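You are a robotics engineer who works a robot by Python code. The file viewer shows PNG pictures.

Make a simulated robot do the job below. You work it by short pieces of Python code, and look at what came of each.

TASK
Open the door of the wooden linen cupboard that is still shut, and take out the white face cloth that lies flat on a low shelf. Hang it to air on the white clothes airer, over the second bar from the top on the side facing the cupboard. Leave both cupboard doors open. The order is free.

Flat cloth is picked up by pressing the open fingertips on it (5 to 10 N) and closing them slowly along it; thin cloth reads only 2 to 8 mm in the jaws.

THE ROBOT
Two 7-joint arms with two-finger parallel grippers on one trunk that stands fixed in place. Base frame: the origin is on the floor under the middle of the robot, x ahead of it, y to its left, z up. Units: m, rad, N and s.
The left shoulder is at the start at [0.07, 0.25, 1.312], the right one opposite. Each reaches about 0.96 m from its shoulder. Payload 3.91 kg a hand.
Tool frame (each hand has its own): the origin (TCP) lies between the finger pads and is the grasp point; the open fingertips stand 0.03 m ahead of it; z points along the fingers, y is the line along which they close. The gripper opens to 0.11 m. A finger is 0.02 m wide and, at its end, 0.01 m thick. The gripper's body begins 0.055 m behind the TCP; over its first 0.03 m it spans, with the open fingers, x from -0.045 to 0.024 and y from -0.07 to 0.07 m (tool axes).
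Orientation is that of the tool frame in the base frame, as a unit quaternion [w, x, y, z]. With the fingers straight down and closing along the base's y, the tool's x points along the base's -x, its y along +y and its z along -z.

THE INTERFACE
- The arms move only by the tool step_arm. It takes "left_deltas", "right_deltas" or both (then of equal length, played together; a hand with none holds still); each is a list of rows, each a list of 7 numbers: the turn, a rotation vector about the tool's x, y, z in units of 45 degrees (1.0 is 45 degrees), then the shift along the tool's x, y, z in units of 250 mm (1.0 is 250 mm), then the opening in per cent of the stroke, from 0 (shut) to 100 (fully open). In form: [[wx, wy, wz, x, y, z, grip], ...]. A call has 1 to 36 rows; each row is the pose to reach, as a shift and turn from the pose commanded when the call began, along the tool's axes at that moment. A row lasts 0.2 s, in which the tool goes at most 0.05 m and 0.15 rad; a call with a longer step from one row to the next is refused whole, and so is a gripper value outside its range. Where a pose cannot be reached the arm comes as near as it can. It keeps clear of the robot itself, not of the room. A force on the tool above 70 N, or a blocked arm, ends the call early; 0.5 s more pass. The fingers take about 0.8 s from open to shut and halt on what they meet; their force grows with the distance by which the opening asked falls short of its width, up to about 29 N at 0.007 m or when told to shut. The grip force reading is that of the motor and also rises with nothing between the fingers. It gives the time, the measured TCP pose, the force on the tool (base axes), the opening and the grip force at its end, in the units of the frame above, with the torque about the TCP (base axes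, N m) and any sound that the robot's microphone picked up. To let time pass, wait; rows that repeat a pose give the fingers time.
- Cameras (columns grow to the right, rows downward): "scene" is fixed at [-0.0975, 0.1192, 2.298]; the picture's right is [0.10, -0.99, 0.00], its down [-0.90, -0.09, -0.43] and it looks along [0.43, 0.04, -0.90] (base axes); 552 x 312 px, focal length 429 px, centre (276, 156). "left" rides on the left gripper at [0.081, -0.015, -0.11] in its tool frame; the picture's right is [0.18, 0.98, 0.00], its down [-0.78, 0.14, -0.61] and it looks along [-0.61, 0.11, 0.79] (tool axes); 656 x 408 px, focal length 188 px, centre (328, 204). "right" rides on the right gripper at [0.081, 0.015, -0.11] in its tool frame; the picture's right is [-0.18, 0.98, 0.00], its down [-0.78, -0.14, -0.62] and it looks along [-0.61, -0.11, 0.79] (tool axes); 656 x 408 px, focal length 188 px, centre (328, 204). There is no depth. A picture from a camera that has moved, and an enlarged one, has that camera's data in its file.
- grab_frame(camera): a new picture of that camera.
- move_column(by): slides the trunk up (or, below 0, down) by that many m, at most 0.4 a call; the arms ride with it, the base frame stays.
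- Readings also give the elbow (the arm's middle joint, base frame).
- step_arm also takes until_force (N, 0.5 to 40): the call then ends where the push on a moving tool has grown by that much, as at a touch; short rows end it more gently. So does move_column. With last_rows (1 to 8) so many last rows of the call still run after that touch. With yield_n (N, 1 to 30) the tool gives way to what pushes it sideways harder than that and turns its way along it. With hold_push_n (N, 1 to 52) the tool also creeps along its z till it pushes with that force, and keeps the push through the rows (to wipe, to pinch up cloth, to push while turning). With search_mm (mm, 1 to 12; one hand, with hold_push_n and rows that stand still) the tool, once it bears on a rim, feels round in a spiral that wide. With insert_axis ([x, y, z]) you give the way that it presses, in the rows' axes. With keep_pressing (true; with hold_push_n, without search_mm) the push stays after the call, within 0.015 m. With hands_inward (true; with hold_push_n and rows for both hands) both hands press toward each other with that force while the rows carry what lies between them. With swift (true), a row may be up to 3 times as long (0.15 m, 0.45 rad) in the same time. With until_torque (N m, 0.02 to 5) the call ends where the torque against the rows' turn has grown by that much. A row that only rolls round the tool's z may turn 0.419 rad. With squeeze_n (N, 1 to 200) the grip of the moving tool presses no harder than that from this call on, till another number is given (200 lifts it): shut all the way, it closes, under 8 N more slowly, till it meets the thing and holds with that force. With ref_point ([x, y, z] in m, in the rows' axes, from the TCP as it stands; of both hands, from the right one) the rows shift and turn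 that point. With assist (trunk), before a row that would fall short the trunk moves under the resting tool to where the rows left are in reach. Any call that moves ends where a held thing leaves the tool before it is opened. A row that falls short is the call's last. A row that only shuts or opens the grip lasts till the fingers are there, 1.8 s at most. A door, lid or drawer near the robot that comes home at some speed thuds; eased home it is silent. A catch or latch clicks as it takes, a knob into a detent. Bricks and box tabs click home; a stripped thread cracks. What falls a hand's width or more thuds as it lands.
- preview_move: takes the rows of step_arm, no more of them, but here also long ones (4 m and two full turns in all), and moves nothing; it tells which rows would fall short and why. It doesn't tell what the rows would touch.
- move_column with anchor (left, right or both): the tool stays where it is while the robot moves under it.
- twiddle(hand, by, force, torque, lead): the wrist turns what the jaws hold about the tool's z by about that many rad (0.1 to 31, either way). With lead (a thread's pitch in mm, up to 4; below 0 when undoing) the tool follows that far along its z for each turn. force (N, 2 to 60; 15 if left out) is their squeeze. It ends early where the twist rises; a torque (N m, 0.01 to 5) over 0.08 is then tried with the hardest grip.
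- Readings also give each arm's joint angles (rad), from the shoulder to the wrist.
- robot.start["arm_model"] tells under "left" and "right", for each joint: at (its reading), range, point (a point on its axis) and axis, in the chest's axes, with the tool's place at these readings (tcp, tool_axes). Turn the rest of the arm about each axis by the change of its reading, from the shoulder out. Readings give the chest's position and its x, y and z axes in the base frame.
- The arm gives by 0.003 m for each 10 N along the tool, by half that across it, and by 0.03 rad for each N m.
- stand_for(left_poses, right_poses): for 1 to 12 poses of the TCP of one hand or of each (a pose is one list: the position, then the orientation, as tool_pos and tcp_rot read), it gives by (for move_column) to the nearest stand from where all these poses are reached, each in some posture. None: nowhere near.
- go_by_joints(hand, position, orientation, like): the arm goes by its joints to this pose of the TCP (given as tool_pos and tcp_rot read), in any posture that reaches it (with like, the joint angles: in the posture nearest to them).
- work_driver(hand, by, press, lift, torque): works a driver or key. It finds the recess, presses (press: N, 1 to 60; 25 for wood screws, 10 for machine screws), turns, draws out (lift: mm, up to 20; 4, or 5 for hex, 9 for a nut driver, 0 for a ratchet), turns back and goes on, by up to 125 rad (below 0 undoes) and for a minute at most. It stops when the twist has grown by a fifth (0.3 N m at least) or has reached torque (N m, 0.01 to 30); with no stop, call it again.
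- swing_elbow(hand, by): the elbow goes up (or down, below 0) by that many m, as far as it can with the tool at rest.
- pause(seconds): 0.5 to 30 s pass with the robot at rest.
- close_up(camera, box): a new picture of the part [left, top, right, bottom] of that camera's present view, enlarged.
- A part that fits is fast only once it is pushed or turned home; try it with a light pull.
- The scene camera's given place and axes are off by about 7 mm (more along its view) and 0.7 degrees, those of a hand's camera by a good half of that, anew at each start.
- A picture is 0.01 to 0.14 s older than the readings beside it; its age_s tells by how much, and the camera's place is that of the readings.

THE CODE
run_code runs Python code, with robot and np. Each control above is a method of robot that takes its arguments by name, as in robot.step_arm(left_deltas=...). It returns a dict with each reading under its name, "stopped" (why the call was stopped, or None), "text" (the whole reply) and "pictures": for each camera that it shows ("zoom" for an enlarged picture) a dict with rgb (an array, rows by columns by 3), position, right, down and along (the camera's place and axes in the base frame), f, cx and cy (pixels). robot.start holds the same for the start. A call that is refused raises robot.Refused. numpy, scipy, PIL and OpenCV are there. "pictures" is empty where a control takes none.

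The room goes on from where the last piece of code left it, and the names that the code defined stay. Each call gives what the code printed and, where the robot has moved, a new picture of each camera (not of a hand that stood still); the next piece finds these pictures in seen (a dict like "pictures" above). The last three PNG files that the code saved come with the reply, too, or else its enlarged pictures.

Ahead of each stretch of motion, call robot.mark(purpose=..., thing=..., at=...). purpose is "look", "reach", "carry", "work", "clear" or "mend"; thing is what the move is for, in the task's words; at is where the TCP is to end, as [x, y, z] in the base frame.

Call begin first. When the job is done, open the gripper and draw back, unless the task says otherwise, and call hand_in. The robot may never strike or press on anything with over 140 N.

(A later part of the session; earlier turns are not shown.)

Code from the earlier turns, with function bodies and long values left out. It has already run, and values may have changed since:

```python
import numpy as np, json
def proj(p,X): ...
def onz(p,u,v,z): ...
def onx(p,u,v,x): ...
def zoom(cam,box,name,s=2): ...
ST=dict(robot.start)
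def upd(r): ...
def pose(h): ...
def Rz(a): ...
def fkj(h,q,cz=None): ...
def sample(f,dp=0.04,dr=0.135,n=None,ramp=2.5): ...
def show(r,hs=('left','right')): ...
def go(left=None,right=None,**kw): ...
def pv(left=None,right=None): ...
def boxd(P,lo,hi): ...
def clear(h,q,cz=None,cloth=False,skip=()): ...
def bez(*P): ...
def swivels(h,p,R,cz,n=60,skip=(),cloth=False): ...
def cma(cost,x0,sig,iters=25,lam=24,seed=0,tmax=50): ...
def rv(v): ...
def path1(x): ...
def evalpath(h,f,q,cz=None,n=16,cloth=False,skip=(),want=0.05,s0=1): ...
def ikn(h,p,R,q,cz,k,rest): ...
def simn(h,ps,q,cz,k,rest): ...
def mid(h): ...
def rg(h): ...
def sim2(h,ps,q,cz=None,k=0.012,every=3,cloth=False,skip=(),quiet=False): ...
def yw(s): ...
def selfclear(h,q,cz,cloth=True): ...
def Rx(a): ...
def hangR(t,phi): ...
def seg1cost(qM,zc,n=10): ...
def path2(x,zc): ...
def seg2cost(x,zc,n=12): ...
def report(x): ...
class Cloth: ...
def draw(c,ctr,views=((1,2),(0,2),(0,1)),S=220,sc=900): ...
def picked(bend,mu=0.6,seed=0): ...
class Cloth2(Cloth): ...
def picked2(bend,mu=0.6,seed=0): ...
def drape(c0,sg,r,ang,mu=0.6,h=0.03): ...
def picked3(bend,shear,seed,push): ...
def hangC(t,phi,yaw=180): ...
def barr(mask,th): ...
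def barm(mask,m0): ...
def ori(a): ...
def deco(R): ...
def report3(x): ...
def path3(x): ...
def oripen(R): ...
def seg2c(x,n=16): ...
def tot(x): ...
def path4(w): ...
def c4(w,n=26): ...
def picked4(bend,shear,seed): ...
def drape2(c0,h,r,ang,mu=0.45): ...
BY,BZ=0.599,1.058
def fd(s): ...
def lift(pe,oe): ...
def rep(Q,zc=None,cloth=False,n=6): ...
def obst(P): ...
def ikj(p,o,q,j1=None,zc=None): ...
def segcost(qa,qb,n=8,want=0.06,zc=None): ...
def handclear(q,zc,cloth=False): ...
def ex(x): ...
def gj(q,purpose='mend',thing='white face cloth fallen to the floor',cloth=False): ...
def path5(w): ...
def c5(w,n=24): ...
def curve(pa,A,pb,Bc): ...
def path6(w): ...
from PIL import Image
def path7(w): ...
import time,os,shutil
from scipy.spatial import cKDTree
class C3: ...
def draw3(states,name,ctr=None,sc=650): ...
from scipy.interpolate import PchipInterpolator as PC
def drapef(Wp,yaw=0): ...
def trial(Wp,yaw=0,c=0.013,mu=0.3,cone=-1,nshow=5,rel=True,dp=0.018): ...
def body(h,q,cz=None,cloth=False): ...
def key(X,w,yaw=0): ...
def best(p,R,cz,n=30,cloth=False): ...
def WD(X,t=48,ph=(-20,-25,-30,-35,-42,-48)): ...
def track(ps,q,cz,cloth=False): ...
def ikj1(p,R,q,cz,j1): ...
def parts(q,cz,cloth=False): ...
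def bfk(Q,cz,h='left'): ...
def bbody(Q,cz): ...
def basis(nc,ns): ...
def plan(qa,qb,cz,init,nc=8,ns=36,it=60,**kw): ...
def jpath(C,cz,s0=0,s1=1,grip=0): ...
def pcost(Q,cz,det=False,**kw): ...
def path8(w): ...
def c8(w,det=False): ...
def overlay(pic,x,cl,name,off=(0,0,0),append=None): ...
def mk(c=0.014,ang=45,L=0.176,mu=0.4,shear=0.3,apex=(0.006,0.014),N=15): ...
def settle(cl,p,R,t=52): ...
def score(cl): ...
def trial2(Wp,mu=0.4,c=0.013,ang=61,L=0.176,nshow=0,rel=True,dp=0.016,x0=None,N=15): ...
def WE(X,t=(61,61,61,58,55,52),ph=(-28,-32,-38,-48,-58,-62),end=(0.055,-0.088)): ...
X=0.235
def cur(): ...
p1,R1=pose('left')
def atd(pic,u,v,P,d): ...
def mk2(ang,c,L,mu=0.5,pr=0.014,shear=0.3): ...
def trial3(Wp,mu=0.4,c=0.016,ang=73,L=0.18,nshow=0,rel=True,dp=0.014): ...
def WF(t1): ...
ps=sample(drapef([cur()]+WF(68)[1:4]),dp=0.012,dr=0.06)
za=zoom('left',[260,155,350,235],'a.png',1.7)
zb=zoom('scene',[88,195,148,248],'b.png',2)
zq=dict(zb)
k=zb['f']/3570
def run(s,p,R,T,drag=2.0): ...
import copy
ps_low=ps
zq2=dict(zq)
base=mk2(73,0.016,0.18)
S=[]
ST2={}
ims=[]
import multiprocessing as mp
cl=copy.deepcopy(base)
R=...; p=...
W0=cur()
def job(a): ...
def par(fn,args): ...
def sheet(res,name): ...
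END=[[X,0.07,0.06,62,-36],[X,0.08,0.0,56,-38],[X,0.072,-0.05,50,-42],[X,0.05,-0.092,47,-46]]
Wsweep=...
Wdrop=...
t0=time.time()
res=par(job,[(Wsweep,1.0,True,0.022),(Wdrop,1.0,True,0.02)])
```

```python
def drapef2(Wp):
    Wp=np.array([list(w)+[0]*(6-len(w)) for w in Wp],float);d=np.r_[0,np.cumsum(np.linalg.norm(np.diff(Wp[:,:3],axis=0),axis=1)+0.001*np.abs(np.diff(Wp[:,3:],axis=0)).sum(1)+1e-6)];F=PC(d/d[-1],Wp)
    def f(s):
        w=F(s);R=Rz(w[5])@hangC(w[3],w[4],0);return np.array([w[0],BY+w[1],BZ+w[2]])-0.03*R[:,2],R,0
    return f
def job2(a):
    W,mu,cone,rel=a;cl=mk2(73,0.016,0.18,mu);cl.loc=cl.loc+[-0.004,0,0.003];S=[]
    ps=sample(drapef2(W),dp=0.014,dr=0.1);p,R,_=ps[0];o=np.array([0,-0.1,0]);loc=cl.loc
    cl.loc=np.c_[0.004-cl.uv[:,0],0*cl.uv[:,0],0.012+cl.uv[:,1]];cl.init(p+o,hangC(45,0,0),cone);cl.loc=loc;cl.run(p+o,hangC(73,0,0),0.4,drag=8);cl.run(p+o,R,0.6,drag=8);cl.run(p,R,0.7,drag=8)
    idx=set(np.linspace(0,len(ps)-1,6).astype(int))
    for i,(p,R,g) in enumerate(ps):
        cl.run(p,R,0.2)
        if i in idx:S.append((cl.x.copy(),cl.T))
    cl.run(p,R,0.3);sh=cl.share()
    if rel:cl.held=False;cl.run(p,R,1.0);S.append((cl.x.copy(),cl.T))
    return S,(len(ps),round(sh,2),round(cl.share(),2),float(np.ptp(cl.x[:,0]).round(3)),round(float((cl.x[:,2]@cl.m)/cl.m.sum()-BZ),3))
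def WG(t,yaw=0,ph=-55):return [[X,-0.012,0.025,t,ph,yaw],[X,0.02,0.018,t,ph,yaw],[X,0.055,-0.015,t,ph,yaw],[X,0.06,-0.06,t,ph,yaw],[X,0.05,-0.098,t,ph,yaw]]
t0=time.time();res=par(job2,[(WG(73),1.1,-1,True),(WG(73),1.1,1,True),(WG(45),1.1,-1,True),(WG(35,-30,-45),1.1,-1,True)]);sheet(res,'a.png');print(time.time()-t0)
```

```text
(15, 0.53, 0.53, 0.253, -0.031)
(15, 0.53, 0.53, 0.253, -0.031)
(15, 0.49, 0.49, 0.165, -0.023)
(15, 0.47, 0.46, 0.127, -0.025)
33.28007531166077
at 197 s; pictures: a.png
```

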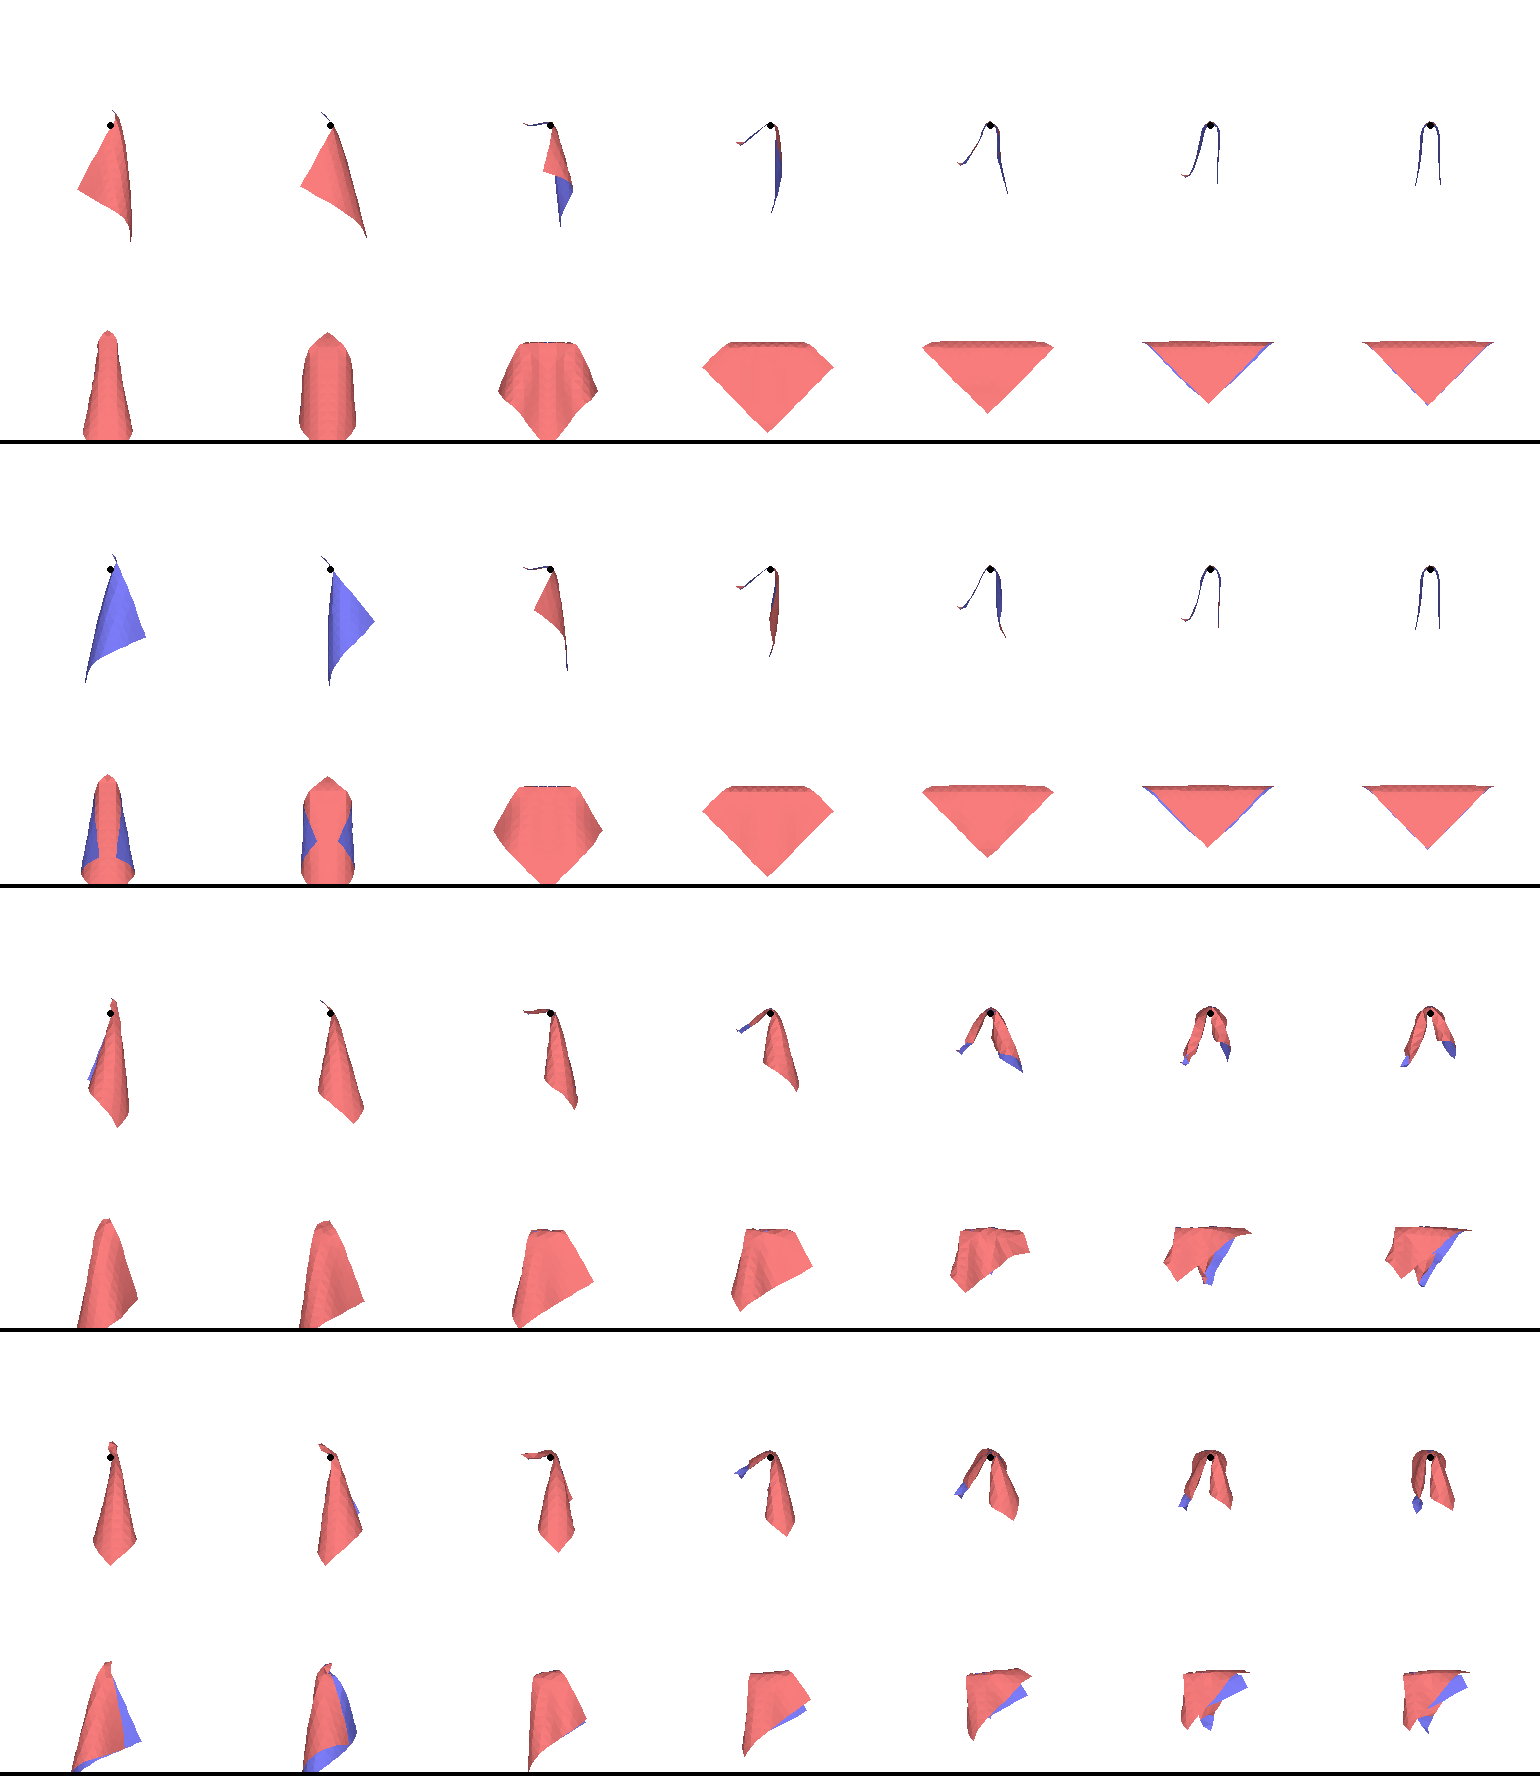

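```python
qa=np.array(ST['left_joint angles']);CZ=ST['chest position'][2];print(qa,cur())
gx,gy,gz=np.meshgrid([-0.045,0.024],np.linspace(-0.07,0.07,9),[-0.055,-0.085]);BOX=np.c_[gx.ravel(),gy.ravel(),gz.ravel()]
BOX=BOX[(BOX[:,0]>0)|(np.abs(BOX[:,1])<0.04)];BOX=np.vstack([BOX,[[-0.026,y,z] for y in np.linspace(-0.07,0.07,9) for z in(-0.055,-0.085,-0.115)]])
FING=np.array([[x,y,z] for x in(-0.01,0.01) for y in(-0.012,0.012) for z in(0.03,0.0,-0.03)])
def parts2(q,cz):
    o=parts(q,cz);t,R,_,_=fkj('left',q,cz)
    for k,B in(('body',BOX),('finger',FING)):o[k]=np.min(list(obst(t+B@R.T).values()))
    return {str(k):round(float(o[k]),3) for k in('fore','wrist','hand','body','finger','cam')}
def chk(W,q,cz,j1=None,dp=0.015,v=False):
    ps=sample(drapef2(W),dp=dp,dr=0.1)
    if j1 is not None:q=ikj1(ps[0][0],ps[0][1],q,cz,j1)
    Q,w,me,mg=track(ps,q,cz);pp=[parts2(q,cz) for q in Q]
    if v:
        for i in range(0,len(ps),2):print(i,(ps[i][0]+0.03*ps[i][1][:,2]-[0,BY,BZ]).round(3),Q[i].round(2),pp[i])
    return {k:(min(p[k] for p in pp),int(np.argmin([p[k] for p in pp]))) for k in pp[0]},len(ps),round(me,4),Q[-1].round(2)
X=0.215
def WH(t,yaw,ph,tend=50):
    return [[X,-0.025,0.085,min(t,58),ph-8,yaw],[X,-0.02,0.045,t,ph,yaw],[X,0.0,0.03,t,ph,yaw],[X,0.035,0.02,t,ph,yaw],[X,0.06,-0.015,(t+tend)/2,min(ph,-45),yaw/2],[X,0.062,-0.06,tend,-48,0],[X,0.05,-0.098,tend-3,-48,0]]
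for t,yaw,ph in((60,0,-50),(64,-8,-40),(68,-15,-30),(73,-25,-20),(73,-30,0)):
    for j1 in(None,-0.95):print(t,yaw,ph,j1,chk([W0+[0]]+WH(t,yaw,ph),qa,CZ,j1))
```

```text
[-0.637  0.456  1.475  1.887 -1.243  1.475 -0.319] [np.float64(0.235), np.float64(0.07000000000000006), np.float64(0.09499999999999997), np.float64(65.0), np.float64(-34.00000000000001)]
60 0 -50 None ({'fore': (0.023, 22), 'wrist': (0.029, 21), 'hand': (0.022, 9), 'body': (0.016, 10), 'finger': (0.011, 11), 'cam': (0.039, 20)}, 24, np.float64(0.0002), array([-0.62,  0.45,  1.17,  1.54, -1.31,  1.65, -0.54]))
60 0 -50 -0.95 ({'fore': (0.037, 9), 'wrist': (0.029, 21), 'hand': (0.022, 9), 'body': (0.016, 10), 'finger': (0.011, 11), 'cam': (0.039, 20)}, 24, np.float64(0.0002), array([-0.86,  0.56,  1.02,  1.54, -1.05,  1.41, -0.63]))
64 -8 -40 None ({'fore': (0.021, 9), 'wrist': (0.029, 21), 'hand': (0.027, 9), 'body': (0.015, 9), 'finger': (0.013, 11), 'cam': (0.039, 20)}, 24, np.float64(0.0002), array([-0.62,  0.45,  1.17,  1.54, -1.31,  1.65, -0.54]))
64 -8 -40 -0.95 ({'fore': (0.039, 9), 'wrist': (0.029, 21), 'hand': (0.027, 9), 'body': (0.015, 9), 'finger': (0.013, 11), 'cam': (0.039, 20)}, 24, np.float64(0.0002), array([-0.86,  0.56,  1.02,  1.54, -1.05,  1.41, -0.63]))
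68 -15 -30 None ({'fore': (0.02, 9), 'wrist': (0.029, 22), 'hand': (0.03, 9), 'body': (0.008, 9), 'finger': (0.014, 11), 'cam': (0.039, 21)}, 25, np.float64(0.0002), array([-0.62,  0.45,  1.17,  1.54, -1.3 ,  1.65, -0.54]))
68 -15 -30 -0.95 ({'fore': (0.04, 9), 'wrist': (0.029, 22), 'hand': (0.03, 9), 'body': (0.008, 9), 'finger': (0.014, 11), 'cam': (0.039, 21)}, 25, np.float64(0.0002), array([-0.86,  0.56,  1.02,  1.54, -1.05,  1.41, -0.63]))
73 -25 -20 None ({'fore': (0.017, 10), 'wrist': (0.029, 24), 'hand': (0.039, 10), 'body': (0.009, 10), 'finger': (0.017, 11), 'cam': (0.039, 23)}, 27, np.float64(0.0002), array([-0.62,  0.45,  1.17,  1.54, -1.3 ,  1.64, -0.54]))
73 -25 -20 -0.95 ({'fore': (0.037, 10), 'wrist': (0.029, 24), 'hand': (0.039, 10), 'body': (0.009, 10), 'finger': (0.017, 11), 'cam': (0.039, 23)}, 27, np.float64(0.0002), array([-0.87,  0.56,  1.02,  1.54, -1.04,  1.4 , -0.64]))
73 -30 0 None ({'fore': (0.014, 11), 'wrist': (0.029, 24), 'hand': (0.039, 11), 'body': (0.007, 11), 'finger': (0.014, 14), 'cam': (0.039, 28)}, 32, np.float64(0.0002), array([-0.63,  0.45,  1.17,  1.54, -1.29,  1.64, -0.54]))
73 -30 0 -0.95 ({'fore': (0.033, 12), 'wrist': (0.029, 24), 'hand': (0.039, 11), 'body': (0.007, 11), 'finger': (0.014, 14), 'cam': (0.039, 28)}, 32, np.float64(0.0002), array([-0.88,  0.56,  1.01,  1.54, -1.03,  1.4 , -0.64]))
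at 197 s; pictures: none, as the robot has not moved
```

```python
def job(a):
    W,mu,rel,dp=a;cl=copy.deepcopy(ST2[mu]);S=[]
    ps=sample(drapef2([W0]+W),dp=dp,dr=0.1);idx=set(np.linspace(0,len(ps)-1,7).astype(int)[1:])
    for i,(p,R,g) in enumerate(ps):
        cl.run(p,R,0.2)
        if i in idx:S.append((cl.x.copy(),cl.T))
    cl.run(p,R,0.3);sh=cl.share()
    if rel:cl.held=False;cl.run(p,R,0.8);S.append((cl.x.copy(),cl.T))
    return S,(len(ps),round(sh,2),round(cl.share(),2),float(np.ptp(cl.x[:,0]).round(3)),round(float((cl.x[:,2]@cl.m)/cl.m.sum()-BZ),3))
t0=time.time();res=par(job,[(WH(60,0,-50),1.0,True,0.015),(WH(68,-15,-30),1.0,True,0.015),(WH(60,0,-50),1.4,True,0.015),(WH(68,-15,-30),1.4,True,0.015)]);sheet(res,'a.png');print(time.time()-t0)
```

```text
(24, 0.5, 0.5, 0.164, -0.023)
(25, 0.51, 0.5, 0.251, -0.031)
(24, 1.0, 1.0, 0.156, -2.193)
(25, 1.0, 1.0, 0.099, -2.188)
46.77456450462341
at 197 s; pictures: a.png
```

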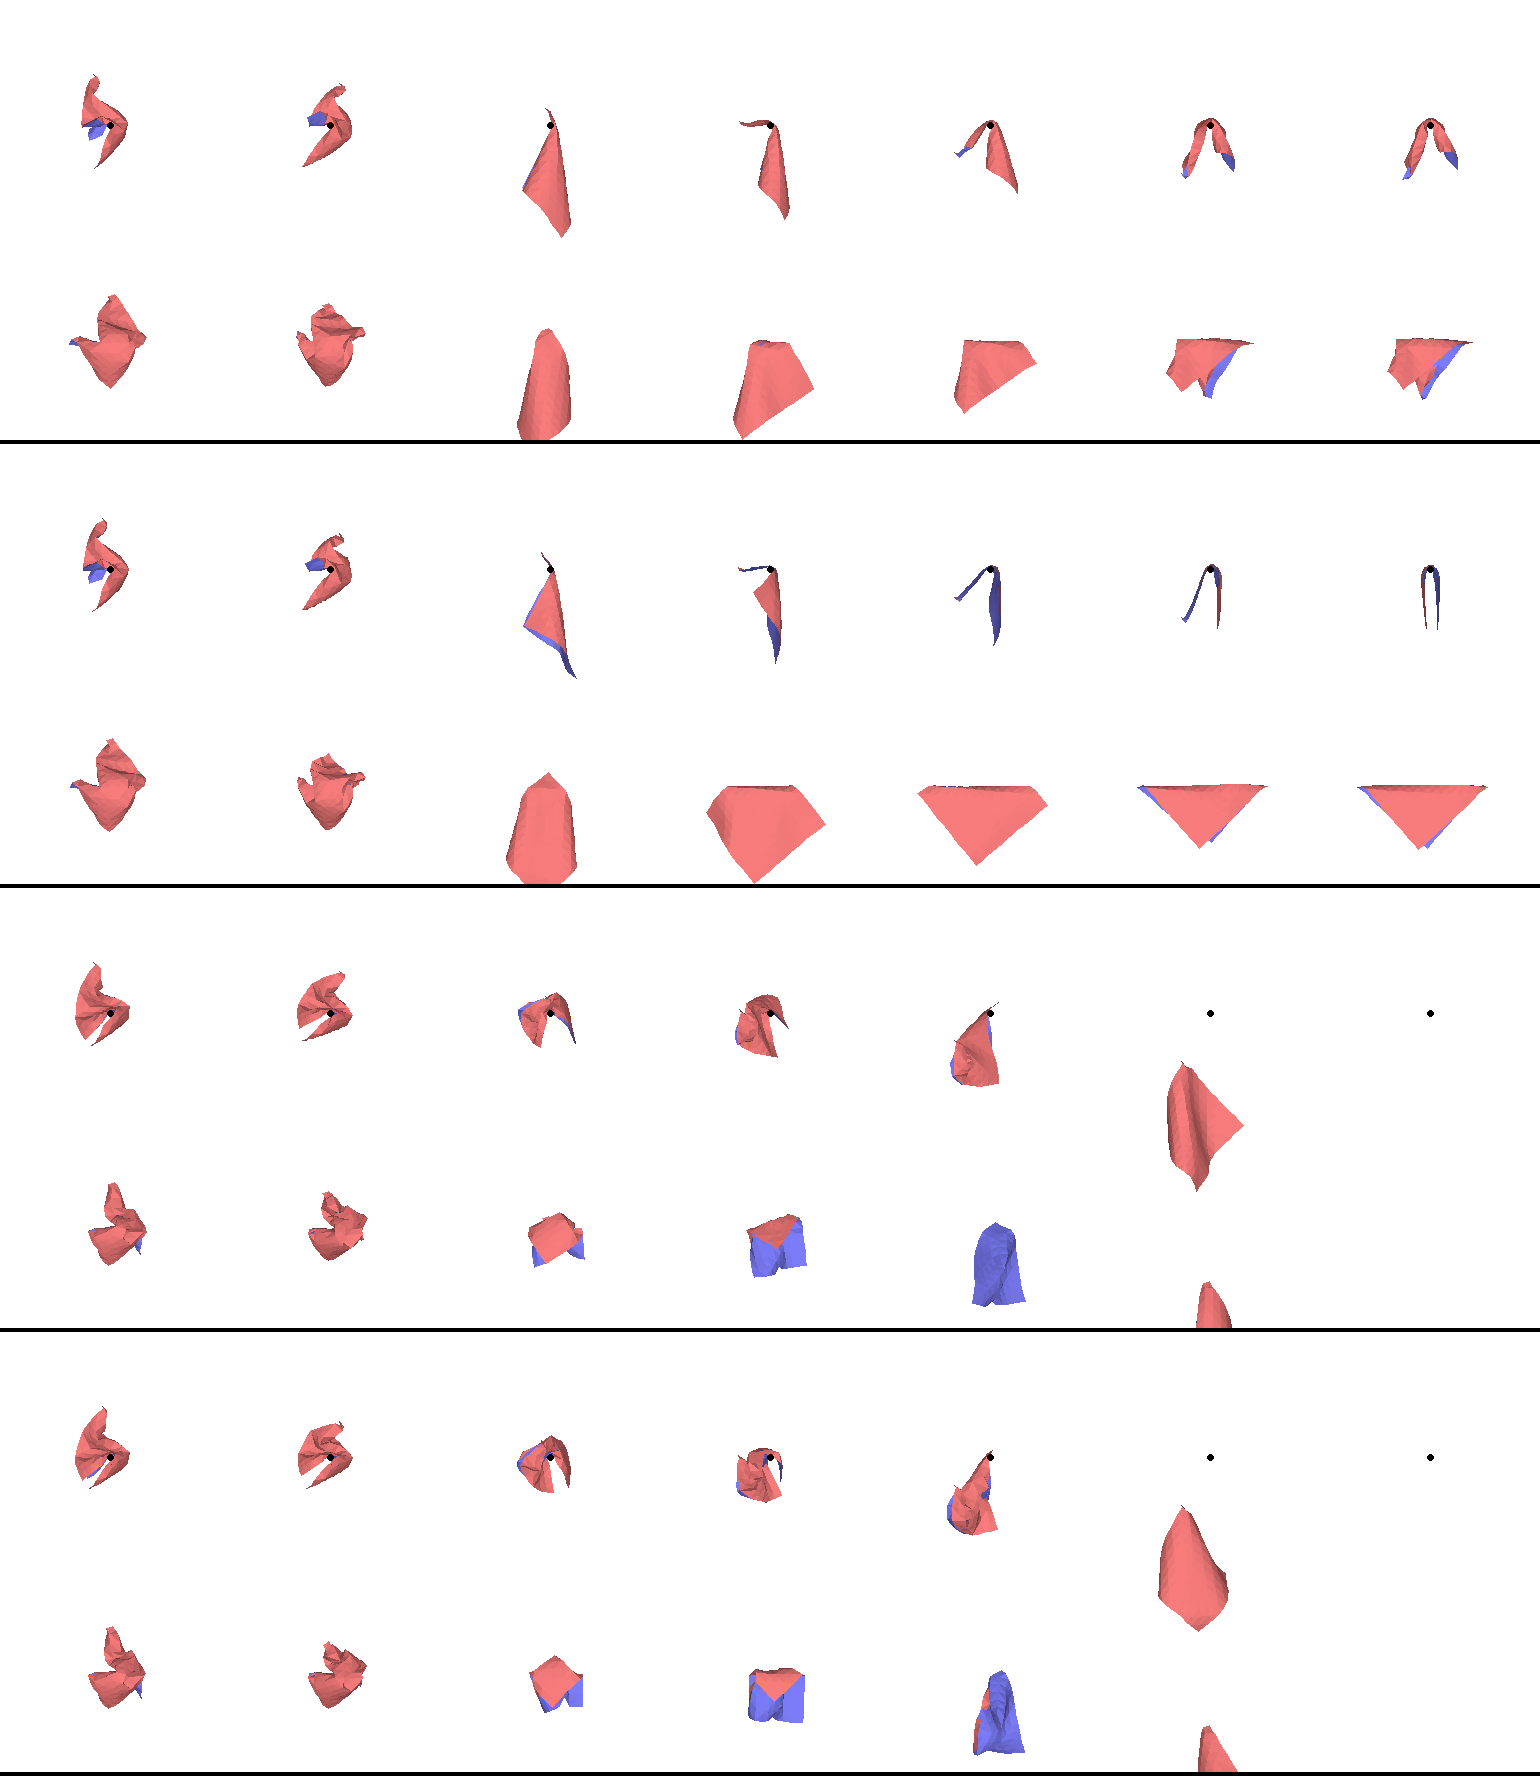

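```python
r=robot.grab_frame(camera='left');pl=r['pictures']['left']
print('grey +y half, near bottom corner (scene)',[onz(zq2,800,350,z) for z in(1.14,1.15,1.16)])
print('far bottom corner (left cam)',[onx(pl,400,184,x) for x in(0.28,0.297)],'near',[onx(pl,407,243,x) for x in(0.19,0.205)])
def WI(h,dy=-0.03,t=68,yaw=-15,ph=-30):
    return [[X,0.03,h-0.01,60,-40,-5],[X,dy+0.006,h,56,-55,-12],[X,dy,h-0.05,58,-55,-15],[X,dy,0.08,62,-45,-15],[X,-0.02,0.048,t,ph,yaw],[X,0.0,0.033,t,ph,yaw],[X,0.035,0.02,t,ph,yaw],[X,0.06,-0.015,(t+50)/2,-45,yaw/2],[X,0.062,-0.06,50,-48,0],[X,0.05,-0.098,47,-48,0]]
for h in(0.19,0.23):print(h,chk([W0+[0]]+WI(h),qa,CZ,-0.95))
t0=time.time();res=par(job,[(WI(0.19),1.4,True,0.02),(WI(0.23),1.4,True,0.02)]);sheet(res,'a.png');print(time.time()-t0)
```

```text
grey +y half, near bottom corner (scene) [array([0.219, 0.531, 1.14 ]), array([0.217, 0.528, 1.15 ]), array([0.214, 0.524, 1.16 ])]
far bottom corner (left cam) [array([0.28 , 0.56 , 1.166]), array([0.297, 0.536, 1.155])] near [array([0.19 , 0.605, 1.187]), array([0.205, 0.557, 1.165])]
0.19 ({'fore': (0.04, 20), 'wrist': (0.029, 33), 'hand': (0.032, 20), 'body': (0.009, 21), 'finger': (0.015, 16), 'cam': (0.039, 32)}, 36, np.float64(0.0002), array([-0.86,  0.55,  1.03,  1.54, -1.06,  1.42, -0.63]))
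0.23 ({'fore': (0.039, 26), 'wrist': (0.029, 39), 'hand': (0.03, 26), 'body': (0.008, 26), 'finger': (0.015, 21), 'cam': (0.039, 38)}, 42, np.float64(0.0002), array([-0.85,  0.55,  1.03,  1.54, -1.06,  1.42, -0.63]))
(30, 0.99, 0.98, 0.165, -2.233)
(34, 0.39, 0.44, 0.197, -0.035)
24.725308418273926
at 197 s; pictures: a.png
```

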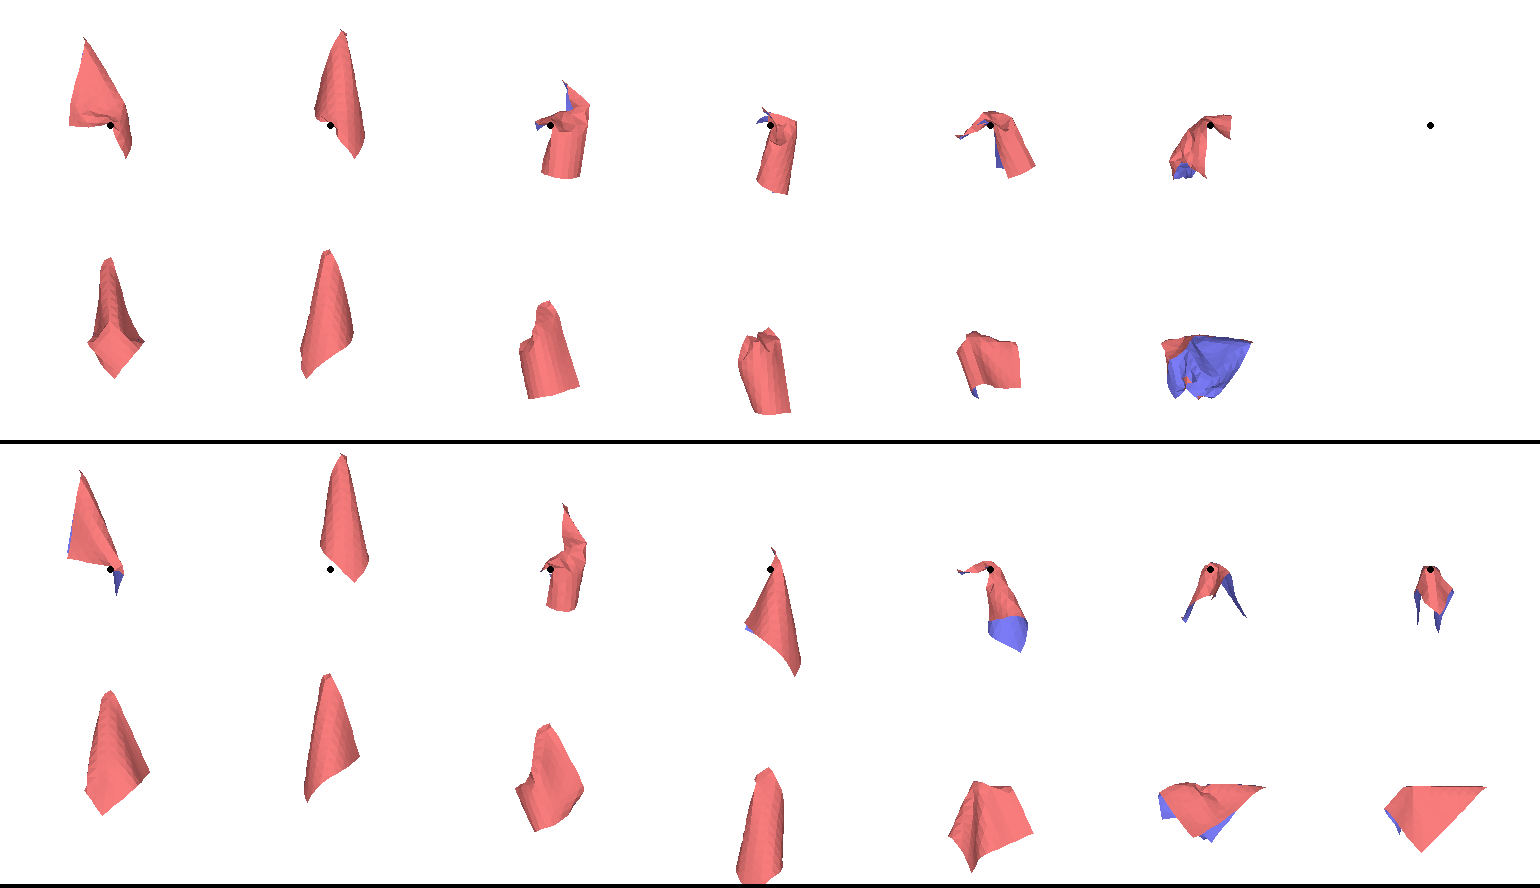

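```python
_obst_old=obst
def obst(P):
    D=_obst_old(P);D['cloths']=np.minimum(boxd(P,[0.205,0.49,1.15],[0.305,0.538,1.305]),boxd(P,[0.423,0.49,1.15],[0.52,0.538,1.305]));return D
def keyp(w):
    R=Rz(w[5])@hangC(w[3],w[4],0);return np.array([w[0],BY+w[1],BZ+w[2]])-0.03*R[:,2],R
out=[]
for t in(40,50,60):
  for ph in(0,-25,-50):
    for yaw in(-15,-35,-55):
        o=[];q=qa
        for w in([0.15,-0.047,0.10],[0.15,-0.05,0.20],[0.15,-0.03,0.25]):
            p,R=keyp(w+[t,ph,yaw]);q=ikj1(p,R,q,CZ,-0.9);o.append(parts2(q,CZ))
        m={k:min(a[k] for a in o) for k in o[0]};out.append((min(v for k,v in m.items() if k!='finger'),t,ph,yaw,m,q.round(2)))
out.sort(key=lambda a:-a[0])
for o in out[:12]:print(o)
```

```text
(0.055, 60, -50, -55, {'fore': 0.055, 'wrist': 0.099, 'hand': 0.111, 'body': 0.057, 'finger': 0.028, 'cam': 0.122}, array([-0.92,  0.84,  1.58,  1.78, -0.45,  2.07, -0.17]))
(0.052, 40, -50, -35, {'fore': 0.055, 'wrist': 0.126, 'hand': 0.108, 'body': 0.052, 'finger': 0.027, 'cam': 0.112}, array([-0.92,  0.86,  1.65,  1.83, -0.58,  2.09, -0.02]))
(0.05, 50, -50, -55, {'fore': 0.05, 'wrist': 0.127, 'hand': 0.111, 'body': 0.065, 'finger': 0.016, 'cam': 0.098}, array([-0.92,  0.9 ,  1.55,  1.83, -0.49,  2.08, -0.17]))
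(0.043, 40, -25, -55, {'fore': 0.045, 'wrist': 0.132, 'hand': 0.104, 'body': 0.043, 'finger': 0.019, 'cam': 0.055}, array([-0.92,  0.91,  1.69,  1.93, -0.75,  2.11, -0.51]))
(0.04, 40, -50, -55, {'fore': 0.04, 'wrist': 0.125, 'hand': 0.083, 'body': 0.043, 'finger': 0.0, 'cam': 0.07}, array([-0.91,  0.95,  1.51,  1.88, -0.53,  2.08, -0.17]))
(0.04, 50, -50, -35, {'fore': 0.064, 'wrist': 0.115, 'hand': 0.095, 'body': 0.04, 'finger': 0.027, 'cam': 0.126}, array([-0.9 ,  0.8 ,  1.68,  1.81, -0.57,  2.06, -0.02]))
(0.038, 50, -25, -55, {'fore': 0.054, 'wrist': 0.136, 'hand': 0.102, 'body': 0.038, 'finger': 0.026, 'cam': 0.079}, array([-0.92,  0.87,  1.7 ,  1.87, -0.67,  2.1 , -0.52]))
(0.033, 60, -25, -55, {'fore': 0.063, 'wrist': 0.121, 'hand': 0.096, 'body': 0.033, 'finger': 0.026, 'cam': 0.102}, array([-0.9 ,  0.82,  1.69,  1.81, -0.59,  2.08, -0.52]))
(0.027, 60, -50, -35, {'fore': 0.069, 'wrist': 0.114, 'hand': 0.08, 'body': 0.027, 'finger': 0.028, 'cam': 0.14}, array([-0.9 ,  0.71,  1.69,  1.84, -0.56,  1.94, -0.04]))
(0.026, 40, -50, -15, {'fore': 0.066, 'wrist': 0.113, 'hand': 0.078, 'body': 0.026, 'finger': 0.028, 'cam': 0.13}, array([-0.9 ,  0.76,  1.76,  1.88, -0.68,  2.  ,  0.15]))
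(0.015, 40, -25, -35, {'fore': 0.053, 'wrist': 0.109, 'hand': 0.078, 'body': 0.015, 'finger': 0.025, 'cam': 0.073}, array([-0.93,  0.85,  1.83,  1.92, -0.8 ,  2.13, -0.29]))
(0.012, 40, 0, -55, {'fore': 0.048, 'wrist': 0.091, 'hand': 0.065, 'body': 0.012, 'finger': 0.027, 'cam': 0.04}, array([-0.91,  0.86,  1.88,  1.98, -0.89,  2.14, -0.82]))
at 197 s; pictures: none, as the robot has not moved
```

```python
X=0.21
UP=[[0.235,0.07,0.245,65,-34,0]]
def WJ1(t=60,ph=-50,yaw=-45,dy=-0.05):return [[0.18,0.0,0.262,61,(ph-34)/2,yaw*0.6],[0.15,dy+0.012,0.245,t,ph,yaw],[0.148,dy,0.195,t,ph,yaw],[0.15,dy+0.002,0.11,t,ph,yaw],[0.185,-0.032,0.065,64,-38,-25],[X,-0.018,0.05,68,-30,-15]]
WJ2=[[X,0.0,0.034,68,-30,-15],[X,0.035,0.02,68,-30,-15],[X,0.06,-0.015,59,-42,-8],[X,0.06,-0.06,50,-46,0],[X,0.05,-0.098,47,-46,0]]
C2=CZ+0.15
print([clear('left',qa,z) for z in np.linspace(CZ,C2,4)])
for j1 in(None,-0.85):print(chk(UP+WJ1(),qa,C2,j1,dp=0.02,v=j1 is None))
qq=np.array([-0.7,0.5,1.2,1.7,-1.1,1.4,-0.5])
for j1 in(-0.6,-0.85,-0.95):print(j1,chk(WJ1()[-1:]+WJ2,qq,C2,j1))
t0=time.time();res=par(job,[(UP+WJ1()+WJ2,1.4,True,0.02),(UP+WJ1()+WJ2,1.0,True,0.02)]);sheet(res,'a.png');print(time.time()-t0)
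```

```text
[(0.045, 'fore', 'tubes'), (0.053, 'fore', 'tubes'), (0.059, 'fore', 'tubes'), (0.067, 'fore', 'tubes')]
0 [0.233 0.067 0.247] [-0.64  0.46  1.47  1.89 -1.23  1.49 -0.32] {'fore': 0.067, 'wrist': 0.161, 'hand': 0.153, 'body': 0.111, 'finger': 0.113, 'cam': 0.187}
2 [0.215 0.045 0.256] [-0.68  0.49  1.49  1.86 -1.12  1.61 -0.34] {'fore': 0.079, 'wrist': 0.168, 'hand': 0.157, 'body': 0.116, 'finger': 0.092, 'cam': 0.197}
4 [0.195 0.02  0.261] [-0.72  0.53  1.49  1.83 -1.    1.76 -0.36] {'fore': 0.087, 'wrist': 0.16, 'hand': 0.161, 'body': 0.114, 'finger': 0.072, 'cam': 0.205}
6 [ 0.177 -0.004  0.262] [-0.75  0.56  1.46  1.8  -0.9   1.89 -0.38] {'fore': 0.09, 'wrist': 0.151, 'hand': 0.161, 'body': 0.11, 'finger': 0.063, 'cam': 0.199}
8 [ 0.161 -0.022  0.256] [-0.8   0.59  1.39  1.77 -0.81  2.   -0.41] {'fore': 0.092, 'wrist': 0.14, 'hand': 0.16, 'body': 0.107, 'finger': 0.053, 'cam': 0.18}
10 [ 0.149 -0.043  0.234] [-0.9   0.6   1.3   1.78 -0.77  2.   -0.51] {'fore': 0.096, 'wrist': 0.14, 'hand': 0.142, 'body': 0.09, 'finger': 0.028, 'cam': 0.149}
12 [ 0.148 -0.05   0.195] [-0.87  0.56  1.23  1.77 -0.84  1.99 -0.59] {'fore': 0.083, 'wrist': 0.134, 'hand': 0.123, 'body': 0.07, 'finger': 0.031, 'cam': 0.131}
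14 [ 0.148 -0.05   0.156] [-0.84  0.54  1.16  1.72 -0.92  2.   -0.67] {'fore': 0.074, 'wrist': 0.12, 'hand': 0.111, 'body': 0.058, 'finger': 0.047, 'cam': 0.129}
16 [ 0.15  -0.048  0.116] [-0.8   0.52  1.09  1.65 -1.    2.   -0.75] {'fore': 0.065, 'wrist': 0.106, 'hand': 0.1, 'body': 0.046, 'finger': 0.046, 'cam': 0.13}
18 [ 0.161 -0.043  0.086] [-0.76  0.46  1.09  1.63 -1.07  1.91 -0.81] {'fore': 0.058, 'wrist': 0.104, 'hand': 0.084, 'body': 0.031, 'finger': 0.042, 'cam': 0.136}
20 [ 0.176 -0.036  0.072] [-0.73  0.37  1.13  1.67 -1.12  1.78 -0.84] {'fore': 0.051, 'wrist': 0.098, 'hand': 0.066, 'body': 0.022, 'finger': 0.034, 'cam': 0.14}
22 [ 0.193 -0.028  0.059] [-0.69  0.28  1.16  1.71 -1.19  1.64 -0.88] {'fore': 0.042, 'wrist': 0.073, 'hand': 0.047, 'body': 0.015, 'finger': 0.034, 'cam': 0.127}
24 [ 0.208 -0.019  0.051] [-0.64  0.21  1.18  1.74 -1.24  1.53 -0.92] {'fore': 0.029, 'wrist': 0.053, 'hand': 0.033, 'body': 0.008, 'finger': 0.034, 'cam': 0.117}
({'fore': (0.027, 25), 'wrist': (0.051, 25), 'hand': (0.031, 25), 'body': (0.007, 25), 'finger': (0.025, 11), 'cam': (0.116, 25)}, 26, np.float64(0.0001), array([-0.64,  0.21,  1.18,  1.74, -1.25,  1.52, -0.93]))
({'fore': (0.032, 25), 'wrist': (0.051, 25), 'hand': (0.031, 25), 'body': (0.007, 25), 'finger': (0.025, 11), 'cam': (0.116, 25)}, 26, np.float64(0.0), array([-0.69,  0.23,  1.14,  1.74, -1.2 ,  1.46, -0.95]))
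-0.6 ({'fore': (0.021, 15), 'wrist': (0.034, 14), 'hand': (0.032, 0), 'body': (0.007, 0), 'finger': (0.018, 2), 'cam': (0.045, 12)}, 16, np.float64(0.0001), array([-0.51,  0.43,  1.01,  1.18, -1.41,  1.57, -0.9 ]))
-0.85 ({'fore': (0.045, 15), 'wrist': (0.034, 14), 'hand': (0.032, 0), 'body': (0.007, 0), 'finger': (0.018, 2), 'cam': (0.045, 12)}, 16, np.float64(0.0001), array([-0.68,  0.56,  0.77,  1.18, -1.09,  1.36, -0.97]))
-0.95 ({'fore': (0.047, 14), 'wrist': (0.034, 14), 'hand': (0.032, 0), 'body': (0.007, 0), 'finger': (0.018, 2), 'cam': (0.045, 12)}, 16, np.float64(0.0001), array([-0.75,  0.62,  0.68,  1.18, -0.95,  1.28, -1.02]))
(44, 0.47, 0.45, 0.197, -0.023)
(44, 0.51, 0.5, 0.199, -0.021)
25.44005823135376
at 197 s; pictures: a.png
```

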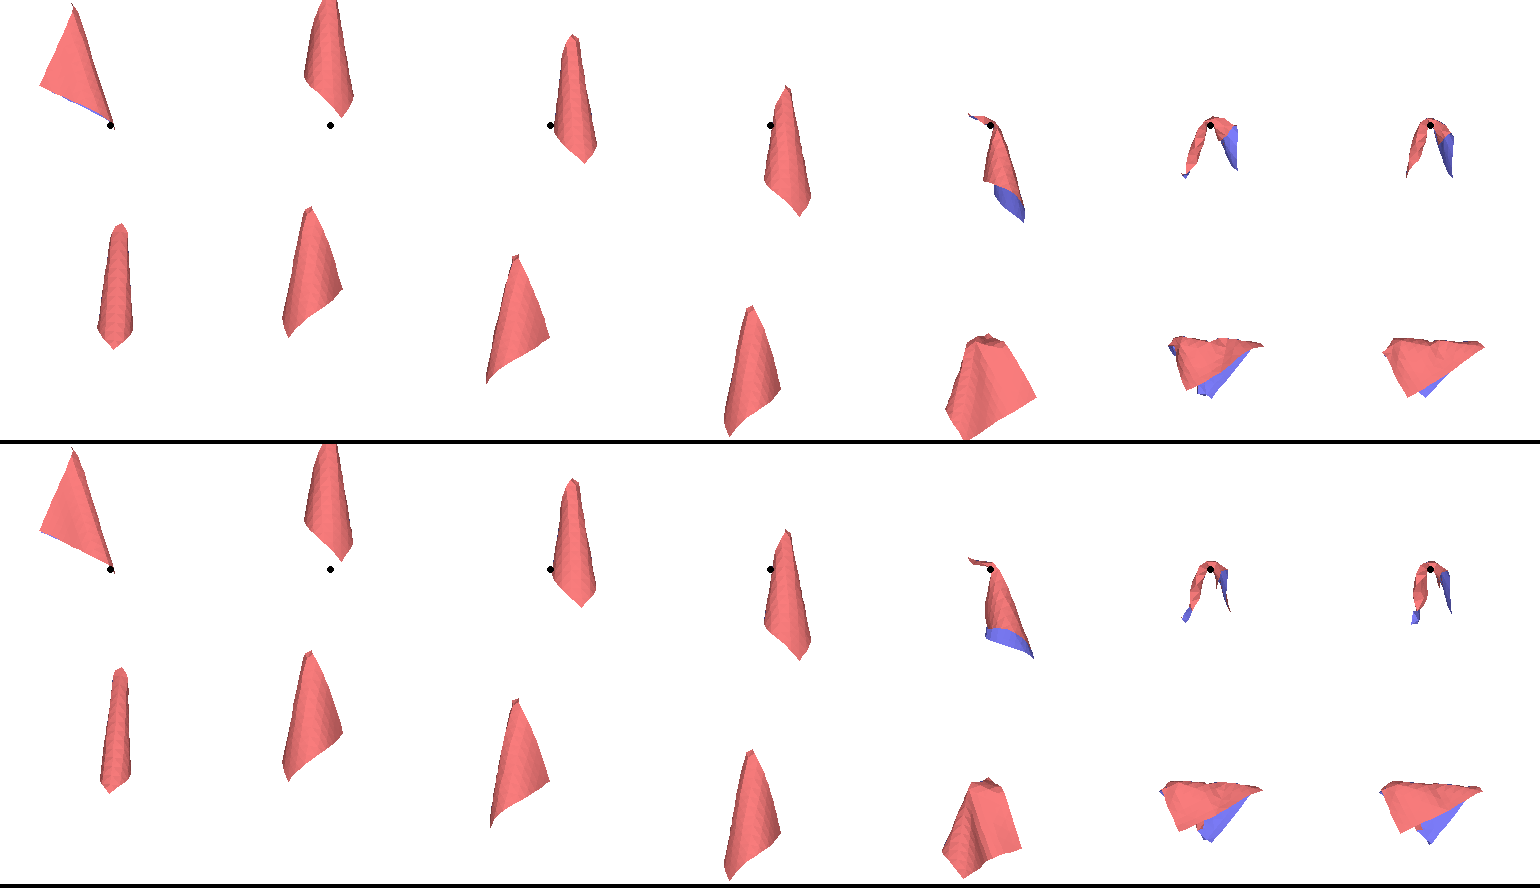

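```python
robot.mark(purpose='mend',thing='white face cloth',at=[0.209,0.676,1.315])
r=upd(robot.move_column(by=0.15));show(r,['left']);CMD={h:pose(h) for h in('left','right')}
CZ=ST['chest position'][2];qa=np.array(ST['left_joint angles'])
W=[cur()+[0]]+WJ1(62,-50,-40)[:2]+[[0.149,-0.048,0.222,62,-50,-40]]
o=chk(W,qa,CZ,None,dp=0.02);print(o)
ps=sample(drapef2(W),dp=0.014,dr=0.07);tx=pv(left=ps);print(len(ps))
assert 'short' not in tx and min(v[0] for v in o[0].values())>0.02
robot.mark(purpose='mend',thing='white face cloth',at=[float(v) for v in ps[-1][0]])
r=go(left=ps);WL=W[-1]
za=zoom('left',[170,60,470,250],'a.png',1.7)
zb=zoom('scene',[55,190,185,275],'b.png',2)
```

```text
t 199.2 stopped None
left tool_pos=[0.2086, 0.6767, 1.3137] tcp_rot=[0.245, 0.808, 0.156, 0.513] force=[0.2, -0.1, -0.1] wrist_torque=[0.07, -0.01, 0.03] grip_width=0.0029 finger_force=28.7 joint angles=[-0.635, 0.456, 1.475, 1.887, -1.244, 1.477, -0.318] elbow=[-0.1381, 0.4453, 1.2014]
chest [0.0019, -0.0001, 1.4874] [-0.924, 0.016]
[]
({'fore': (0.067, 0), 'wrist': (0.143, 8), 'hand': (0.124, 11), 'body': (0.071, 11), 'finger': (0.022, 10), 'cam': (0.147, 11)}, 12, np.float64(0.0002), array([-0.79,  0.5 ,  1.34,  1.81, -0.83,  2.  , -0.43]))
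every row is in reach
16
t 203.4 stopped None
left tool_pos=[0.1353, 0.5763, 1.2897] tcp_rot=[0.502, 0.802, -0.062, 0.318] force=[0.3, 0.5, -0.4] wrist_torque=[0.06, 0.05, 0.04] grip_width=0.0028 finger_force=29.2 joint angles=[-0.89, 0.517, 1.311, 1.805, -0.785, 1.936, -0.506] elbow=[-0.19, 0.4656, 1.2739]
chest [0.0018, 0.0002, 1.4879] [-0.924, 0.016]
["left joints allow a turn about the tool's z of: [2.443, -3.665]"]
at 204 s; pictures: scene, right, left, a.png, b.png
```

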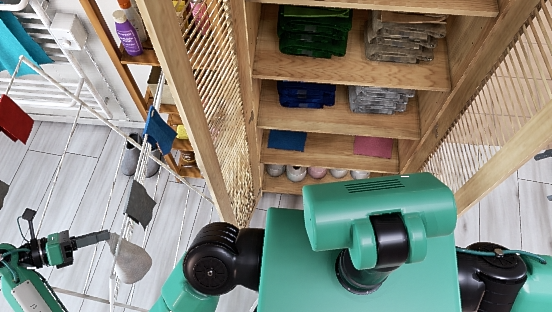

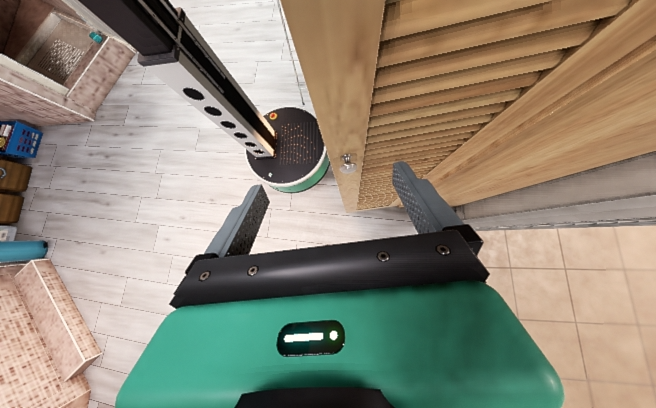

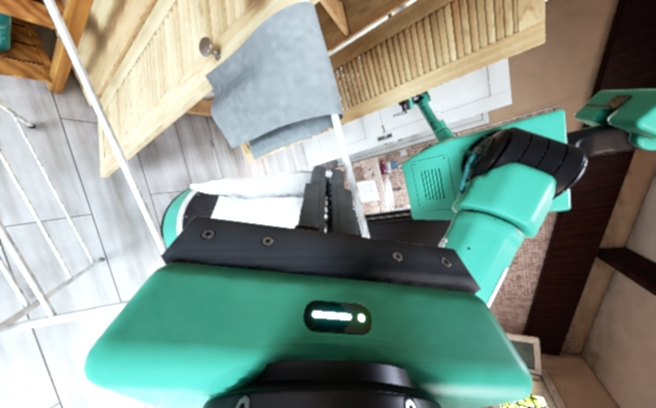

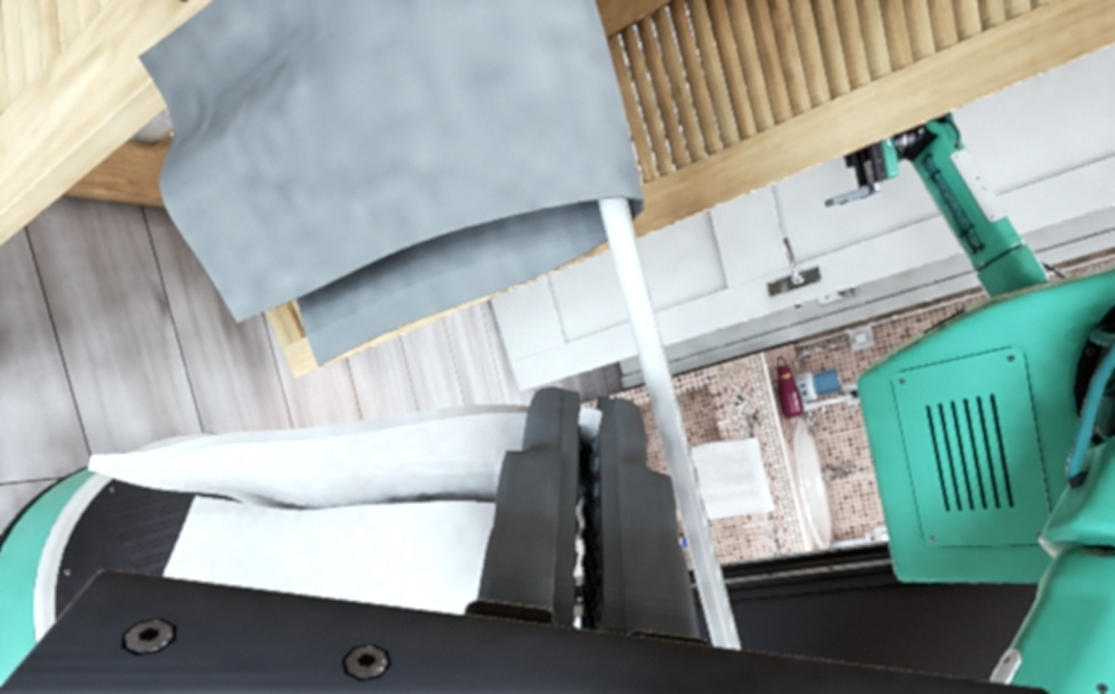

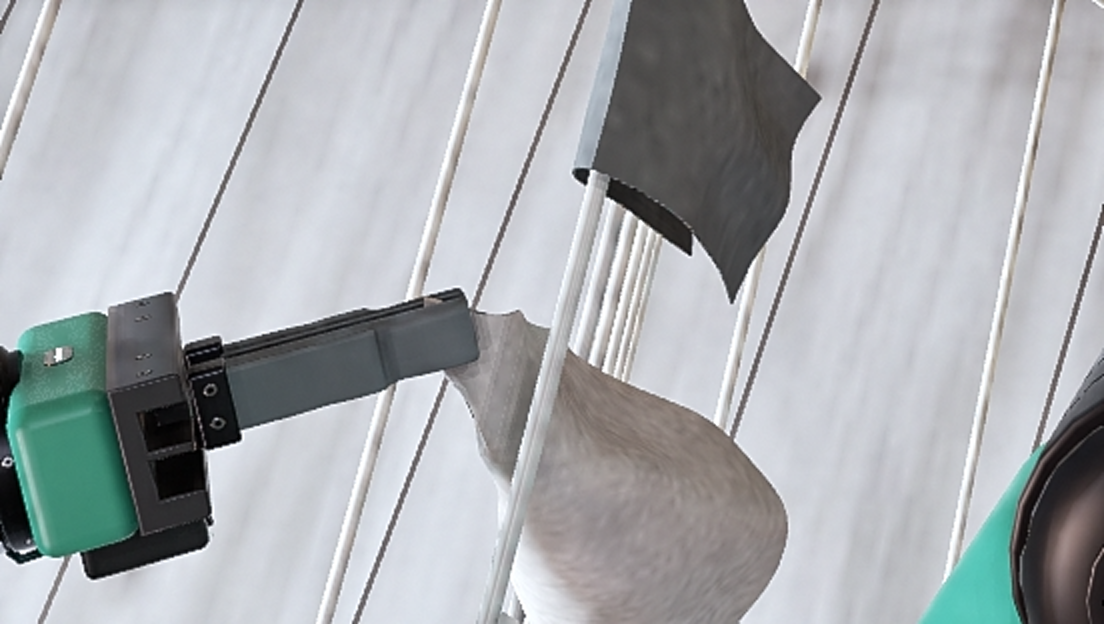

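```python
zb=zoom('scene',[85,225,165,300],'b.png',2)
zq=dict(zb);k=zb['f']/3570;zq['cx']=zb['cx']-15*k;zq['cy']=zb['cy']+49*k
print([proj(zq,[x,BY,BZ]) for x in(0.06,0.1,0.15,0.2)],zb['f'])
print('left cam: 2nd bar',[proj(seen['left'],[x,BY,BZ]).round() for x in(0.15,0.2,0.25,0.35)])
```

```text
[array([430.814, 502.39 ]), array([461.577, 383.425]), array([498.843, 239.314]), array([534.852, 100.066])] 3566.0
left cam: 2nd bar [array([155., 225.]), array([137., 185.]), array([118., 143.]), array([73., 47.])]
at 204 s; pictures: b.png
```

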